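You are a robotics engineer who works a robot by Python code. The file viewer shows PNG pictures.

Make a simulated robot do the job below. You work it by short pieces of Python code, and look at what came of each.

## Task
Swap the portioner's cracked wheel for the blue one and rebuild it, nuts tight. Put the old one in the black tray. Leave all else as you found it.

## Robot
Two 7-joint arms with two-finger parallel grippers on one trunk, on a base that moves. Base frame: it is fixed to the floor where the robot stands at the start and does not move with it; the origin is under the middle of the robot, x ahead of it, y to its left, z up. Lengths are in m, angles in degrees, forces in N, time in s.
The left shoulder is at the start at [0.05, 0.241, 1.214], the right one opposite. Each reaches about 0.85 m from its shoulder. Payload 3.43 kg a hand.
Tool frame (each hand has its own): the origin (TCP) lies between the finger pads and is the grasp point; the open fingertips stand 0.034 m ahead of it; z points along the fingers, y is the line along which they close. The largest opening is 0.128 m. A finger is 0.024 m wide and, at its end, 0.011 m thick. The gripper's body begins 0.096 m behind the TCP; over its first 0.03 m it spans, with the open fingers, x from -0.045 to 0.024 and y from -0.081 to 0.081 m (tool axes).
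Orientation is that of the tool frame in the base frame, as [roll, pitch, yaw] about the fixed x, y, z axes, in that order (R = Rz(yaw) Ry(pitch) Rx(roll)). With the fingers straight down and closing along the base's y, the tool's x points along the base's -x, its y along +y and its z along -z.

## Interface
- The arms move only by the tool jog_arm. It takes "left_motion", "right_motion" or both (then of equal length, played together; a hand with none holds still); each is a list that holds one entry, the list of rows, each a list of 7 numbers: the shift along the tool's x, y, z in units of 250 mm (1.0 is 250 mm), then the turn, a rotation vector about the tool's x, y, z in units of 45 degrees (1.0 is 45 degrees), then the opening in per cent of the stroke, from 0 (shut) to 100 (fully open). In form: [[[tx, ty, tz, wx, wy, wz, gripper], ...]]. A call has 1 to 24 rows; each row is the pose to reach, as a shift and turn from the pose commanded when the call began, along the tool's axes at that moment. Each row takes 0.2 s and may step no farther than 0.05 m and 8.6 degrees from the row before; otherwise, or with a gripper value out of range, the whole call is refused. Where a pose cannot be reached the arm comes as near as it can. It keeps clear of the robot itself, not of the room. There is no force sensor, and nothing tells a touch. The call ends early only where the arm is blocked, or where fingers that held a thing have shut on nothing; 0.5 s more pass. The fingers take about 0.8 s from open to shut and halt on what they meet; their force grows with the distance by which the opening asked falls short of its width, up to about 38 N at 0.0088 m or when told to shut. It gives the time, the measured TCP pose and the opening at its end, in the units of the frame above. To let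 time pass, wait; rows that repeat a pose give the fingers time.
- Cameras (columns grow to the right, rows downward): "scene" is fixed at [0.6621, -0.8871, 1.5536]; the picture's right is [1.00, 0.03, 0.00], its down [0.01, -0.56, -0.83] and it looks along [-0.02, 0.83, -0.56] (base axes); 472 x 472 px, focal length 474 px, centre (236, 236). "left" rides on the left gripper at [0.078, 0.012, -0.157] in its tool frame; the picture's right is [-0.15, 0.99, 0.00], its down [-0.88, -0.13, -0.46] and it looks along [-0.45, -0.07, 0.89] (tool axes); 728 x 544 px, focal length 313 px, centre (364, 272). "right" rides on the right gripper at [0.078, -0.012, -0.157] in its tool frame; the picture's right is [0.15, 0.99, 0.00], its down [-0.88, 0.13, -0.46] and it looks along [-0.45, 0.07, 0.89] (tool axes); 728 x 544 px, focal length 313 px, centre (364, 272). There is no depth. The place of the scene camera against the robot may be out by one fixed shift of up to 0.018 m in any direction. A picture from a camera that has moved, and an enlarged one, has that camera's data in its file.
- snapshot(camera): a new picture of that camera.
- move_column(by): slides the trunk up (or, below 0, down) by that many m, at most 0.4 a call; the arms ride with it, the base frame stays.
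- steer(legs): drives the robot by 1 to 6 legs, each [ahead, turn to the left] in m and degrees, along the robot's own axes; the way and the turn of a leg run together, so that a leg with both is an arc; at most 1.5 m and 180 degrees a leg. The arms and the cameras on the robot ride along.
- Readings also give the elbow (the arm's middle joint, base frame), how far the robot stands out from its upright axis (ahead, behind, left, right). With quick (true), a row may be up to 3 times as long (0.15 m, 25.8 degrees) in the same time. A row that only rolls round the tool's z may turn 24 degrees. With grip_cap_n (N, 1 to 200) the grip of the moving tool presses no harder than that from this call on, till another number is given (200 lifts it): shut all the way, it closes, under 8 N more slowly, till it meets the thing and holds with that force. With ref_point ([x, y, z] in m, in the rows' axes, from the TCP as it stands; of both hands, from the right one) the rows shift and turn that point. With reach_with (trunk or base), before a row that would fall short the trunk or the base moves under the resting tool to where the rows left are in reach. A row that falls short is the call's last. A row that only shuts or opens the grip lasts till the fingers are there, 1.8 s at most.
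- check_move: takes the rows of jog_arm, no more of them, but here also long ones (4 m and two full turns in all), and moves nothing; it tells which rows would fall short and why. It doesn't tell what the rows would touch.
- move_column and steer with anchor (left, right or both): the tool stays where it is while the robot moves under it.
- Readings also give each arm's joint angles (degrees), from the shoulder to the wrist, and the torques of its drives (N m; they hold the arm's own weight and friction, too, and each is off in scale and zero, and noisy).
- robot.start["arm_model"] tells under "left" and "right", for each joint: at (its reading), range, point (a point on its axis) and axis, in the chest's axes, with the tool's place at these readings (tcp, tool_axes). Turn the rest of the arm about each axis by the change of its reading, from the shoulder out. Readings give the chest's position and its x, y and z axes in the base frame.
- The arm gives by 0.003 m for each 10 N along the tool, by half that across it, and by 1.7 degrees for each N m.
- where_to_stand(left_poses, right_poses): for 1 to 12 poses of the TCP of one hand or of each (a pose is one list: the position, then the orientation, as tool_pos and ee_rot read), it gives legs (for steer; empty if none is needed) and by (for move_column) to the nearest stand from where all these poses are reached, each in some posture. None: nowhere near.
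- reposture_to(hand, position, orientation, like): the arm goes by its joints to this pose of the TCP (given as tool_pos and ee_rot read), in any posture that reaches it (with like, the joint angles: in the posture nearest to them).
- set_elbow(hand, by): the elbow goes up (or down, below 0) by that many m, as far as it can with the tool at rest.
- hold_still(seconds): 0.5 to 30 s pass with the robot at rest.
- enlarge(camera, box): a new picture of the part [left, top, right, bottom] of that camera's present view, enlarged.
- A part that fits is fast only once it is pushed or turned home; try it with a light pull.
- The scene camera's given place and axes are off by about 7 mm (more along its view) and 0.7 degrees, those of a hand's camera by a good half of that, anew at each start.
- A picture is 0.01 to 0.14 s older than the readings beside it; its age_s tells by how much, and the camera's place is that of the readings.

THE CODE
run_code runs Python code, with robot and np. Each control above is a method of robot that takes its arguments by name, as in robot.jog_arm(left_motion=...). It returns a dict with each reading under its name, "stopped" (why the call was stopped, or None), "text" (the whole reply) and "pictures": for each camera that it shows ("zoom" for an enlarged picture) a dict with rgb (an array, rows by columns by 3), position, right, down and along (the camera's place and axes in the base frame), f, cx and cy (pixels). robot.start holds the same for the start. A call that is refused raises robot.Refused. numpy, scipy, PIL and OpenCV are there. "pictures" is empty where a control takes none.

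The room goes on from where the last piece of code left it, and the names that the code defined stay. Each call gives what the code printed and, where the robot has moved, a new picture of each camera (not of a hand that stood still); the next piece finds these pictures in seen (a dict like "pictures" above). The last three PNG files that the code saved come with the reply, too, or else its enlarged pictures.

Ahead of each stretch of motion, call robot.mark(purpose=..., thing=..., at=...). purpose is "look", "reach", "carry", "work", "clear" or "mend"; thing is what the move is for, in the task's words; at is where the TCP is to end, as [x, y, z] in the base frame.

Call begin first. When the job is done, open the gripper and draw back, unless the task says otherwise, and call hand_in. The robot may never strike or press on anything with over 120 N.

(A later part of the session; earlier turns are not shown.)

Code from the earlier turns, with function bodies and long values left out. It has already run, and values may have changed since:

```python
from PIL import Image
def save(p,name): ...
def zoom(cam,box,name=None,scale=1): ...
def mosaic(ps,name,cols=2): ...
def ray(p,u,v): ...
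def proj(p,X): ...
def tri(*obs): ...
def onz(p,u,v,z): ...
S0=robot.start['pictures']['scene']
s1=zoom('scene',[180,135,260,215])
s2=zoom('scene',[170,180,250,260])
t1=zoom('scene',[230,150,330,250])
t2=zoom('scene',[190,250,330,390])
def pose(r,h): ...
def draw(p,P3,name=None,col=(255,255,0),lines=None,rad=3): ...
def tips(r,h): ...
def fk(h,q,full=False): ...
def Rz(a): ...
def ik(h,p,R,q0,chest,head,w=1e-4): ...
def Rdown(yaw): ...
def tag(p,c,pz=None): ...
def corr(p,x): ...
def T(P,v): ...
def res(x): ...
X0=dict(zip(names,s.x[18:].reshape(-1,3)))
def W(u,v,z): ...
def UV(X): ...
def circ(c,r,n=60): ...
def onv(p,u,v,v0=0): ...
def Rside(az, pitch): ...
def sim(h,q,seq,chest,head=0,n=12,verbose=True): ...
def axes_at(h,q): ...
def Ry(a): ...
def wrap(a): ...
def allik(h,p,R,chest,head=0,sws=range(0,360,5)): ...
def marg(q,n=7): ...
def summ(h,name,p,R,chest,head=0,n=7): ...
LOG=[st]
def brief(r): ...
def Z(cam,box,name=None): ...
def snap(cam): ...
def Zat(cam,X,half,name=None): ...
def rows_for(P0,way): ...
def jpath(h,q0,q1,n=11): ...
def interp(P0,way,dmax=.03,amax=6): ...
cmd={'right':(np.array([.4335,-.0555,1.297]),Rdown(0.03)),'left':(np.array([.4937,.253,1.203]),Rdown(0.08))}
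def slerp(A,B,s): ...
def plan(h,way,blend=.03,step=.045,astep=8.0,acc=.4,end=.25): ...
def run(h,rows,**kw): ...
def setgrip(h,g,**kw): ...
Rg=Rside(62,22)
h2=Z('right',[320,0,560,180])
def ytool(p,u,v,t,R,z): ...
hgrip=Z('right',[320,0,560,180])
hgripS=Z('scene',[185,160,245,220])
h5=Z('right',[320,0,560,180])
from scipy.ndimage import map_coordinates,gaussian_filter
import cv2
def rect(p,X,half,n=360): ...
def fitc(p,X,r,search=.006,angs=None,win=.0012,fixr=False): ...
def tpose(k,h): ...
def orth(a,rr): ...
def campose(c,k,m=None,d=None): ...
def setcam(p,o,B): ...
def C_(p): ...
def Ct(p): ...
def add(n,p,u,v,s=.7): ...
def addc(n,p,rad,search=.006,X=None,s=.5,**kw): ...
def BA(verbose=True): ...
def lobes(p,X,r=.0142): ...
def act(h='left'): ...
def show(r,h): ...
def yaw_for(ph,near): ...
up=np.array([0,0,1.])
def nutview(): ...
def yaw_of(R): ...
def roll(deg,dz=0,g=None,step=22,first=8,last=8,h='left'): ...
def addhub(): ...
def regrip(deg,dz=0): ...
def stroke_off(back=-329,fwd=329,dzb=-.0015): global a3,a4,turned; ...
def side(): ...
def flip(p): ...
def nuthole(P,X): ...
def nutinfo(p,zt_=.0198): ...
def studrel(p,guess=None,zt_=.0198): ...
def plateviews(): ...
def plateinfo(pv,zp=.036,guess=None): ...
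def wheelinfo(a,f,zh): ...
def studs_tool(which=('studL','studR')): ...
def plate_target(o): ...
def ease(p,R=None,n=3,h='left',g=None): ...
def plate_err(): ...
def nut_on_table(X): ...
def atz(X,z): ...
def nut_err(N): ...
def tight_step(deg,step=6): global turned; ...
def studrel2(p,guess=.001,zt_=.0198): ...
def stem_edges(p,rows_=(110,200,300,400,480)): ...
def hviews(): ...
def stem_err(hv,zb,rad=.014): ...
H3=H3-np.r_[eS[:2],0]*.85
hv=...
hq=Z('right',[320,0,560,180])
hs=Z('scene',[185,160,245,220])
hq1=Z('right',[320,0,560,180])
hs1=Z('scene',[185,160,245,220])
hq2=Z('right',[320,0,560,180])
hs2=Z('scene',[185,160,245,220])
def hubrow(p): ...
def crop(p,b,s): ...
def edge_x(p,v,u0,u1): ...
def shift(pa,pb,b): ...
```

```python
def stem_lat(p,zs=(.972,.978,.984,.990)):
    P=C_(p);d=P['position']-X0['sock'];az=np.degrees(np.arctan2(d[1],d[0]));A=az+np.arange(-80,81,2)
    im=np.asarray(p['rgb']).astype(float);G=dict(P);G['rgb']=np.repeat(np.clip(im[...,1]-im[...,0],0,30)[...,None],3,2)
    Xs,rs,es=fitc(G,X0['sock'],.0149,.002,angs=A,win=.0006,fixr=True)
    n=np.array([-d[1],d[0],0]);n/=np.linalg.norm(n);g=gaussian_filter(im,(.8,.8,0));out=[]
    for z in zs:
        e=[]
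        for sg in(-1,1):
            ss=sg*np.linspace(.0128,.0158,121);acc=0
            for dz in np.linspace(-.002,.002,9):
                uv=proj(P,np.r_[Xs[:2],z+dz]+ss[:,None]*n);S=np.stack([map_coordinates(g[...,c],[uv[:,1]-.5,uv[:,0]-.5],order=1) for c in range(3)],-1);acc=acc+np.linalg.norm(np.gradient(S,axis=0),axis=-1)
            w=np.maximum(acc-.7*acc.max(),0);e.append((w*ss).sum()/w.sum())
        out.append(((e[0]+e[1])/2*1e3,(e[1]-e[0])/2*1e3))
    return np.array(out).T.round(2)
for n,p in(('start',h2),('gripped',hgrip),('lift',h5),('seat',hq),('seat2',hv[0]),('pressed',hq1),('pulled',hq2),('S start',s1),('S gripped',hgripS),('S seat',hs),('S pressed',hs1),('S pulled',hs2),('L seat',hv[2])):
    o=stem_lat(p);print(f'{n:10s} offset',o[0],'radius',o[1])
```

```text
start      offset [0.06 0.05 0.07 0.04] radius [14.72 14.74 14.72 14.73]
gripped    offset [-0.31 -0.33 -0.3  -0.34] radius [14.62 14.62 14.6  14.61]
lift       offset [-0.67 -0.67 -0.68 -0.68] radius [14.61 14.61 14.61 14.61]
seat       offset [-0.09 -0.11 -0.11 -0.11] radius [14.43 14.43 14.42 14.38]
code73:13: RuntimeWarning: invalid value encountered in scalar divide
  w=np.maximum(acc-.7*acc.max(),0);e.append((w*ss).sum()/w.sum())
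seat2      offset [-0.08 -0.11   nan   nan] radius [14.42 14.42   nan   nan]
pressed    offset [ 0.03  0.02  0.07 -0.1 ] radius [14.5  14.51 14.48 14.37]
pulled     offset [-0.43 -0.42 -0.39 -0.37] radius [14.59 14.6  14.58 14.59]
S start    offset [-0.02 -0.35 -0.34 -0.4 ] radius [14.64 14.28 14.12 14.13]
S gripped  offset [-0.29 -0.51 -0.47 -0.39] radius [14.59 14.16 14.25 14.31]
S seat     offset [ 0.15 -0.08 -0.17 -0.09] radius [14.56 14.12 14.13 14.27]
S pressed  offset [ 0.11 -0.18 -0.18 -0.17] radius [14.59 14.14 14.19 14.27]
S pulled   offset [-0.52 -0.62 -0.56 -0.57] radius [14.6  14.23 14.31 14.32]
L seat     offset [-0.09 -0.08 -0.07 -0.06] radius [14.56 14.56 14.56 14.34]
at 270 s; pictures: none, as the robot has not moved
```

```python
robot.mark(purpose='work',thing='hopper',at=H3.tolist())
r=run('right',plan('right',[(H3+up*.0255,None,None)],step=.008,acc=.5,end=.15));hv=hviews();eS=stem_err(hv,.9688)
if np.linalg.norm(eS[:2])<.00075:
    r=run('right',plan('right',[(H3+up*.017,None,None)],step=.003,acc=.5,end=.5));hmid=Z('right',[320,0,560,180]);print('mid',stem_lat(hmid)[0])
    if act('right')[0][2]-cmd['right'][0][2]<.001:
        r=run('right',plan('right',[(H3-up*.0075,None,None)],step=.005,acc=.5,end=.3));hv=hviews()
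        hq3=Z('right',[320,0,560,180]);hs3=Z('scene',[185,160,245,220]);print('pressed',stem_lat(hq3)[0],stem_lat(hs3)[0],stem_lat(hv[2])[0],hubrow(hq3))
mosaic(hv,'a.png')
```

```text
[102] t=271.3 right fk [0.5853 0.107  1.0887] fk-cmd [ 1.1 -0.3  0.2] read-cmd [0.4 0.4 1.4] deg [-0.   0.2 -0. ] open 0.0976 q [75.5, 31.1, -82.1, 120.5, -141.5, 38.3, -135.2] tq [13.31, -0.67, 7.06, 1.9, -0.58, -0.95, -0.11] up 0.016 
   right 0.015 stem-sock [0.2  1.14 2.63] 0.108
   scene 0.073 stem-sock [-0.17  1.16  2.63] 0.055
   left 0.021 stem-sock [-0.32 -0.73  2.63] 0.042
stem - socket mm [-0.24 -0.06  3.39] [0.09 0.18 0.11]
[103] t=272.5 right fk [0.5844 0.1072 1.0798] fk-cmd [ 0.2 -0.1 -0.2] read-cmd [1.8 0.2 1.2] deg [-0.   0.2 -0. ] open 0.0976 q [74.1, 31.1, -82.4, 120.4, -143.1, 37.9, -135.1] tq [12.57, -1.03, 7.14, 2.11, -0.58, -1.12, -0.12] up 0.016 
mid [-0.58 -0.59 -0.58 -0.57]
[104] t=274.0 right fk [0.5851 0.1078 1.061 ] fk-cmd [1.  0.5 5.5] read-cmd [ 2.4 -0.3  6.8] deg [ 0.2 -0.1  0.2] open 0.0976 q [71.1, 31.1, -83.1, 119.5, -146.5, 36.2, -135.4] tq [8.15, -0.12, 2.34, 1.89, 0.37, 0.2, -0.06] up 0.016 
pressed [0.19 0.17 0.19 0.1 ] [0.41 0.2  0.24 0.12] [-0.19 -0.18 -0.16 -0.02] [380.5 167.3]
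at 274 s; pictures: scene, a.png
```

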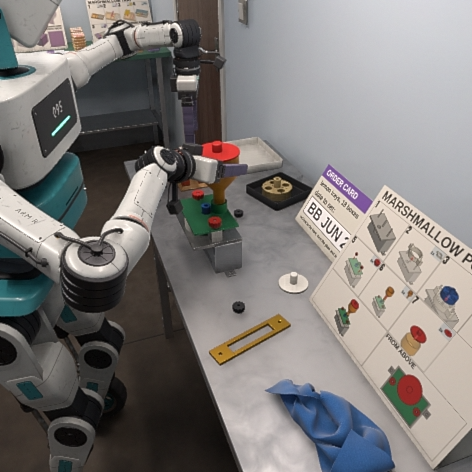

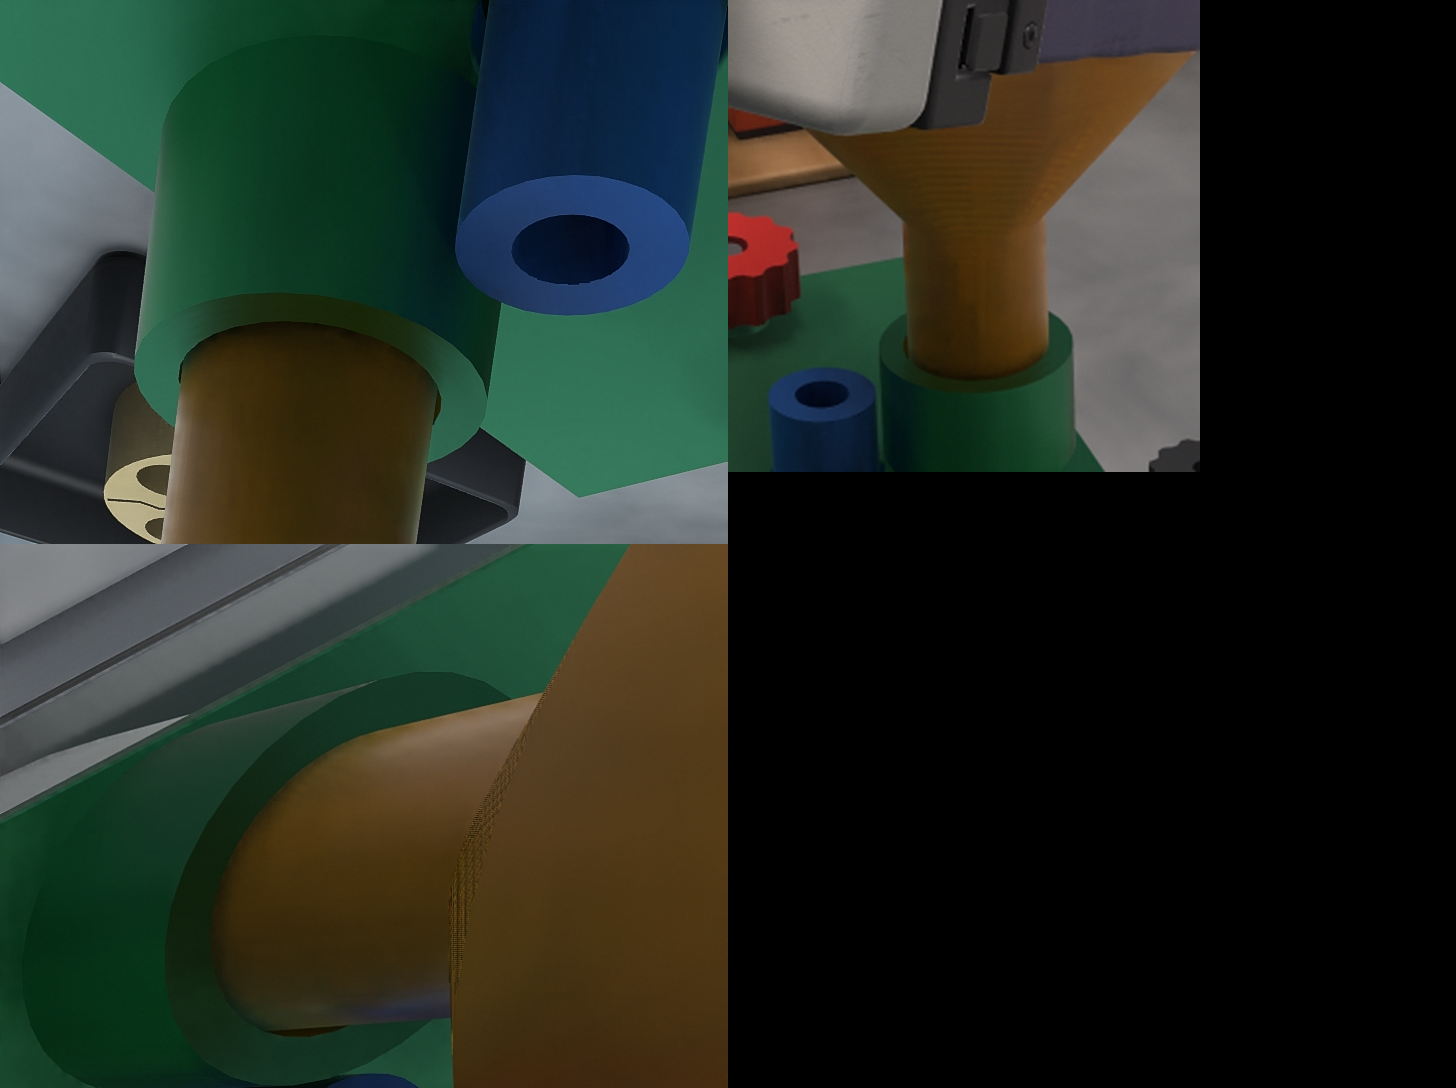

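```python
RB=H3-Rg[:,2]*.10+[.0,-.07,.05]
robot.mark(purpose='clear',thing='hopper',at=RB.tolist())
run('right',[(H3-up*.004,Rg,0.),(H3-up*.002,Rg,0.),(H3-up*.002,Rg,100.)])
hq4=Z('right',[320,0,560,180]);print('released',stem_lat(hq4)[0])
assert LOG[-1]['right_opening']>.125
rows=plan('right',[(H3-Rg[:,2]*.105,None,100),(RB,Rside(52,22),100)],blend=.02,step=.035)
ck=robot.check_move(right_motion=[rows_for(cmd['right'],rows)])['text'];print(ck);assert ck.startswith('every')
hc=W(.033,0,0)
print('least finger-hopper gap',min(np.linalg.norm((t+R@np.array([x,y,z])-hc)[:2])-.052 for t,R,g in interp(cmd['right'],rows,.004) for x in(-.012,.012) for y in(-.064,.064) for z in np.linspace(-.09,.034,20)))
r=run('right',rows)
f1=Z('scene',[180,135,260,215]);f2=Z('scene',[170,180,250,260]);mosaic([s1,f1,s2,f2],'a.png')
print('lid shift px',shift(s1,f1,(150,30,300,170)),'stem',stem_lat(f1)[0])
F=snap('scene');ft1=Z('scene',[230,150,330,250]);ft2=Z('scene',[190,250,330,390]);mosaic([t1,ft1,t2,ft2],'b.png')
mosaic([S0,F,dict(rgb=np.clip(np.abs(F['rgb'].astype(int)-S0['rgb'].astype(int))*3,0,255))],'c.png',3)
```

```text
[105] t=275.1 right fk [0.584  0.1079 1.0605] fk-cmd [-0.2  0.5 -0.5] read-cmd [-1.  -0.8  0.4] deg [ 0.1 -0.2  0.2] open 0.1278 q [71.0, 31.1, -83.1, 119.7, -146.7, 36.4, -135.3] tq [13.15, -1.15, 6.57, 2.22, -0.4, -0.8, -0.11] up 0.016 
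released [-0.07 -0.09  0.02 -0.28]
every row is in reach
least finger-hopper gap 0.011364361776979533
[106] t=277.4 right fk [ 0.5439 -0.0439  1.1524] fk-cmd [3.3 0.6 1.9] read-cmd [ 5.3 -0.5  0.6] deg [0.1 0.  0.4] open 0.1278 q [84.7, 63.0, -77.1, 143.7, -128.2, 40.0, -132.6] tq [8.63, -0.57, 5.15, 0.1, -0.66, -0.78, -0.07] up 0.016 
lid shift px [ 1.01 -0.54] stem [ 0.33 -0.11 -0.04 -0.02]
at 277 s; pictures: scene, right, a.png, b.png, c.png
```

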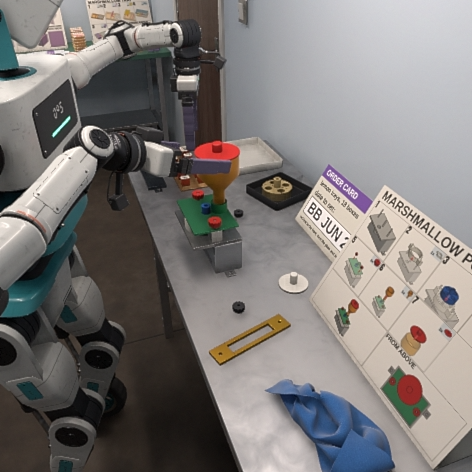

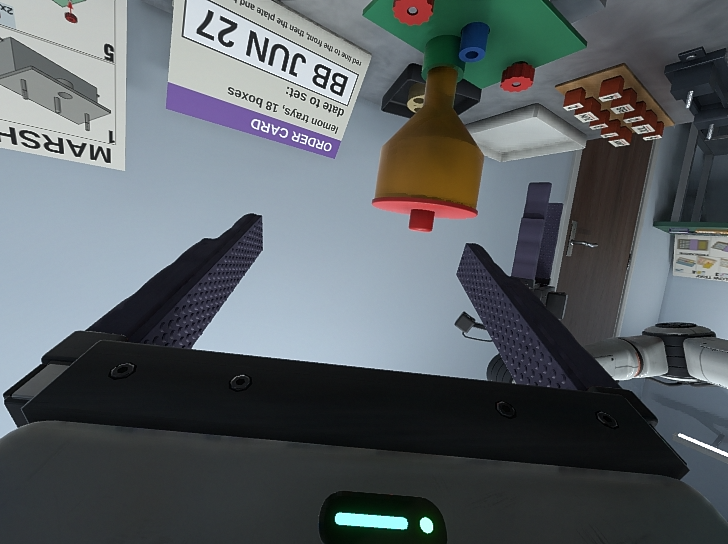

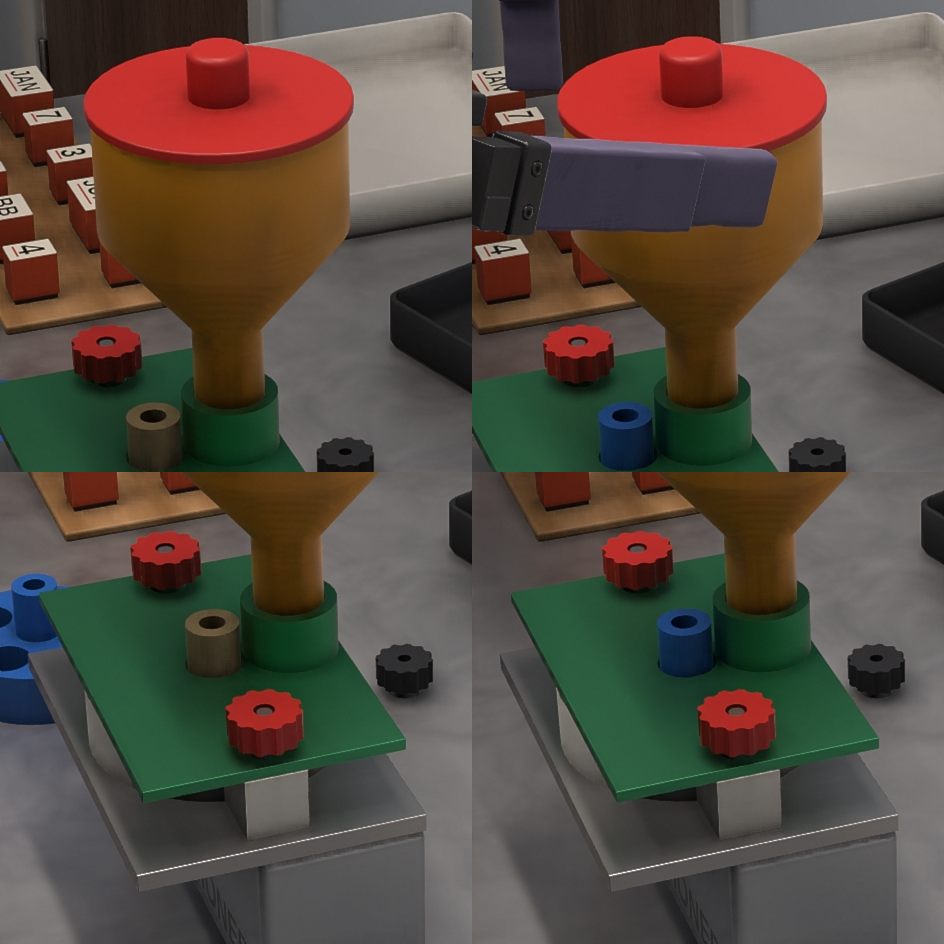

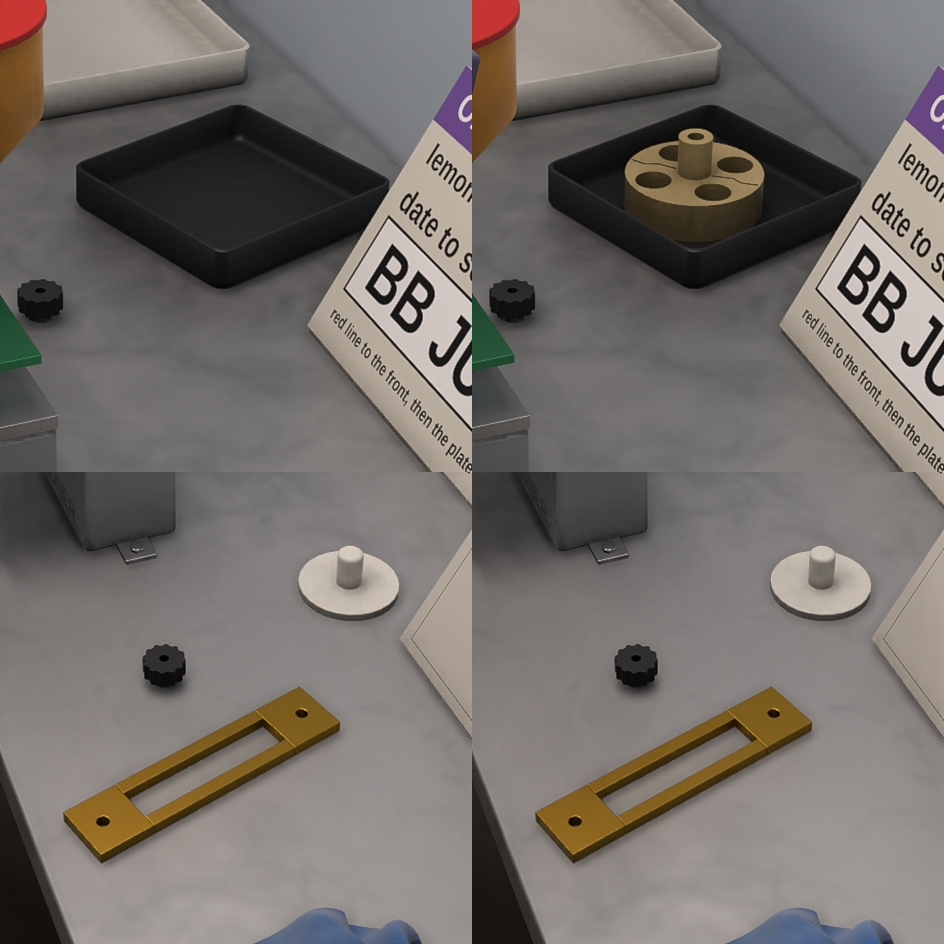

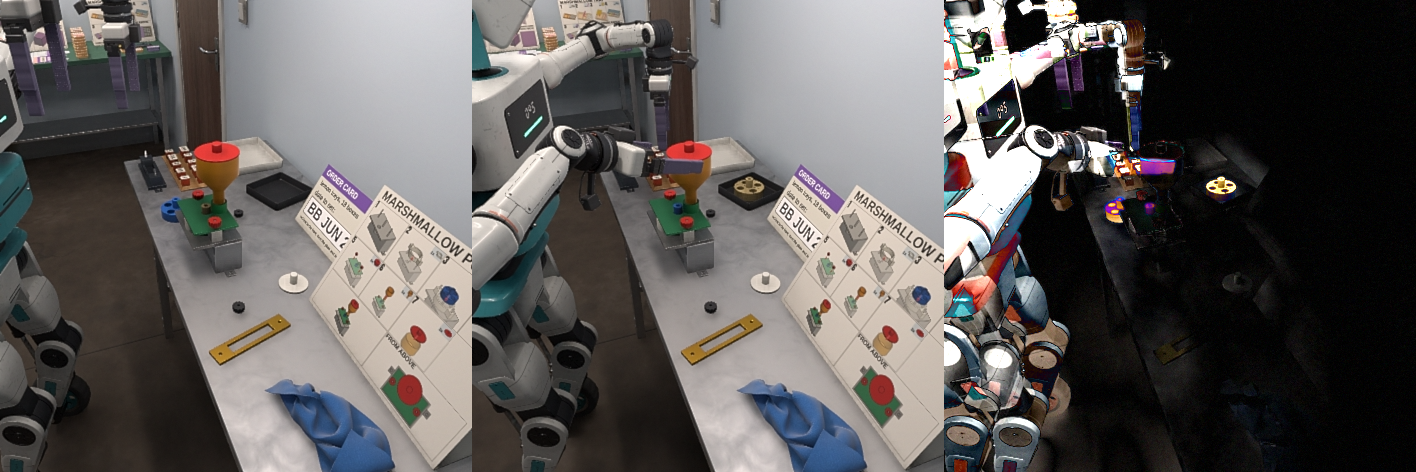

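Request:
hand_in()

```text
Handed in.
```

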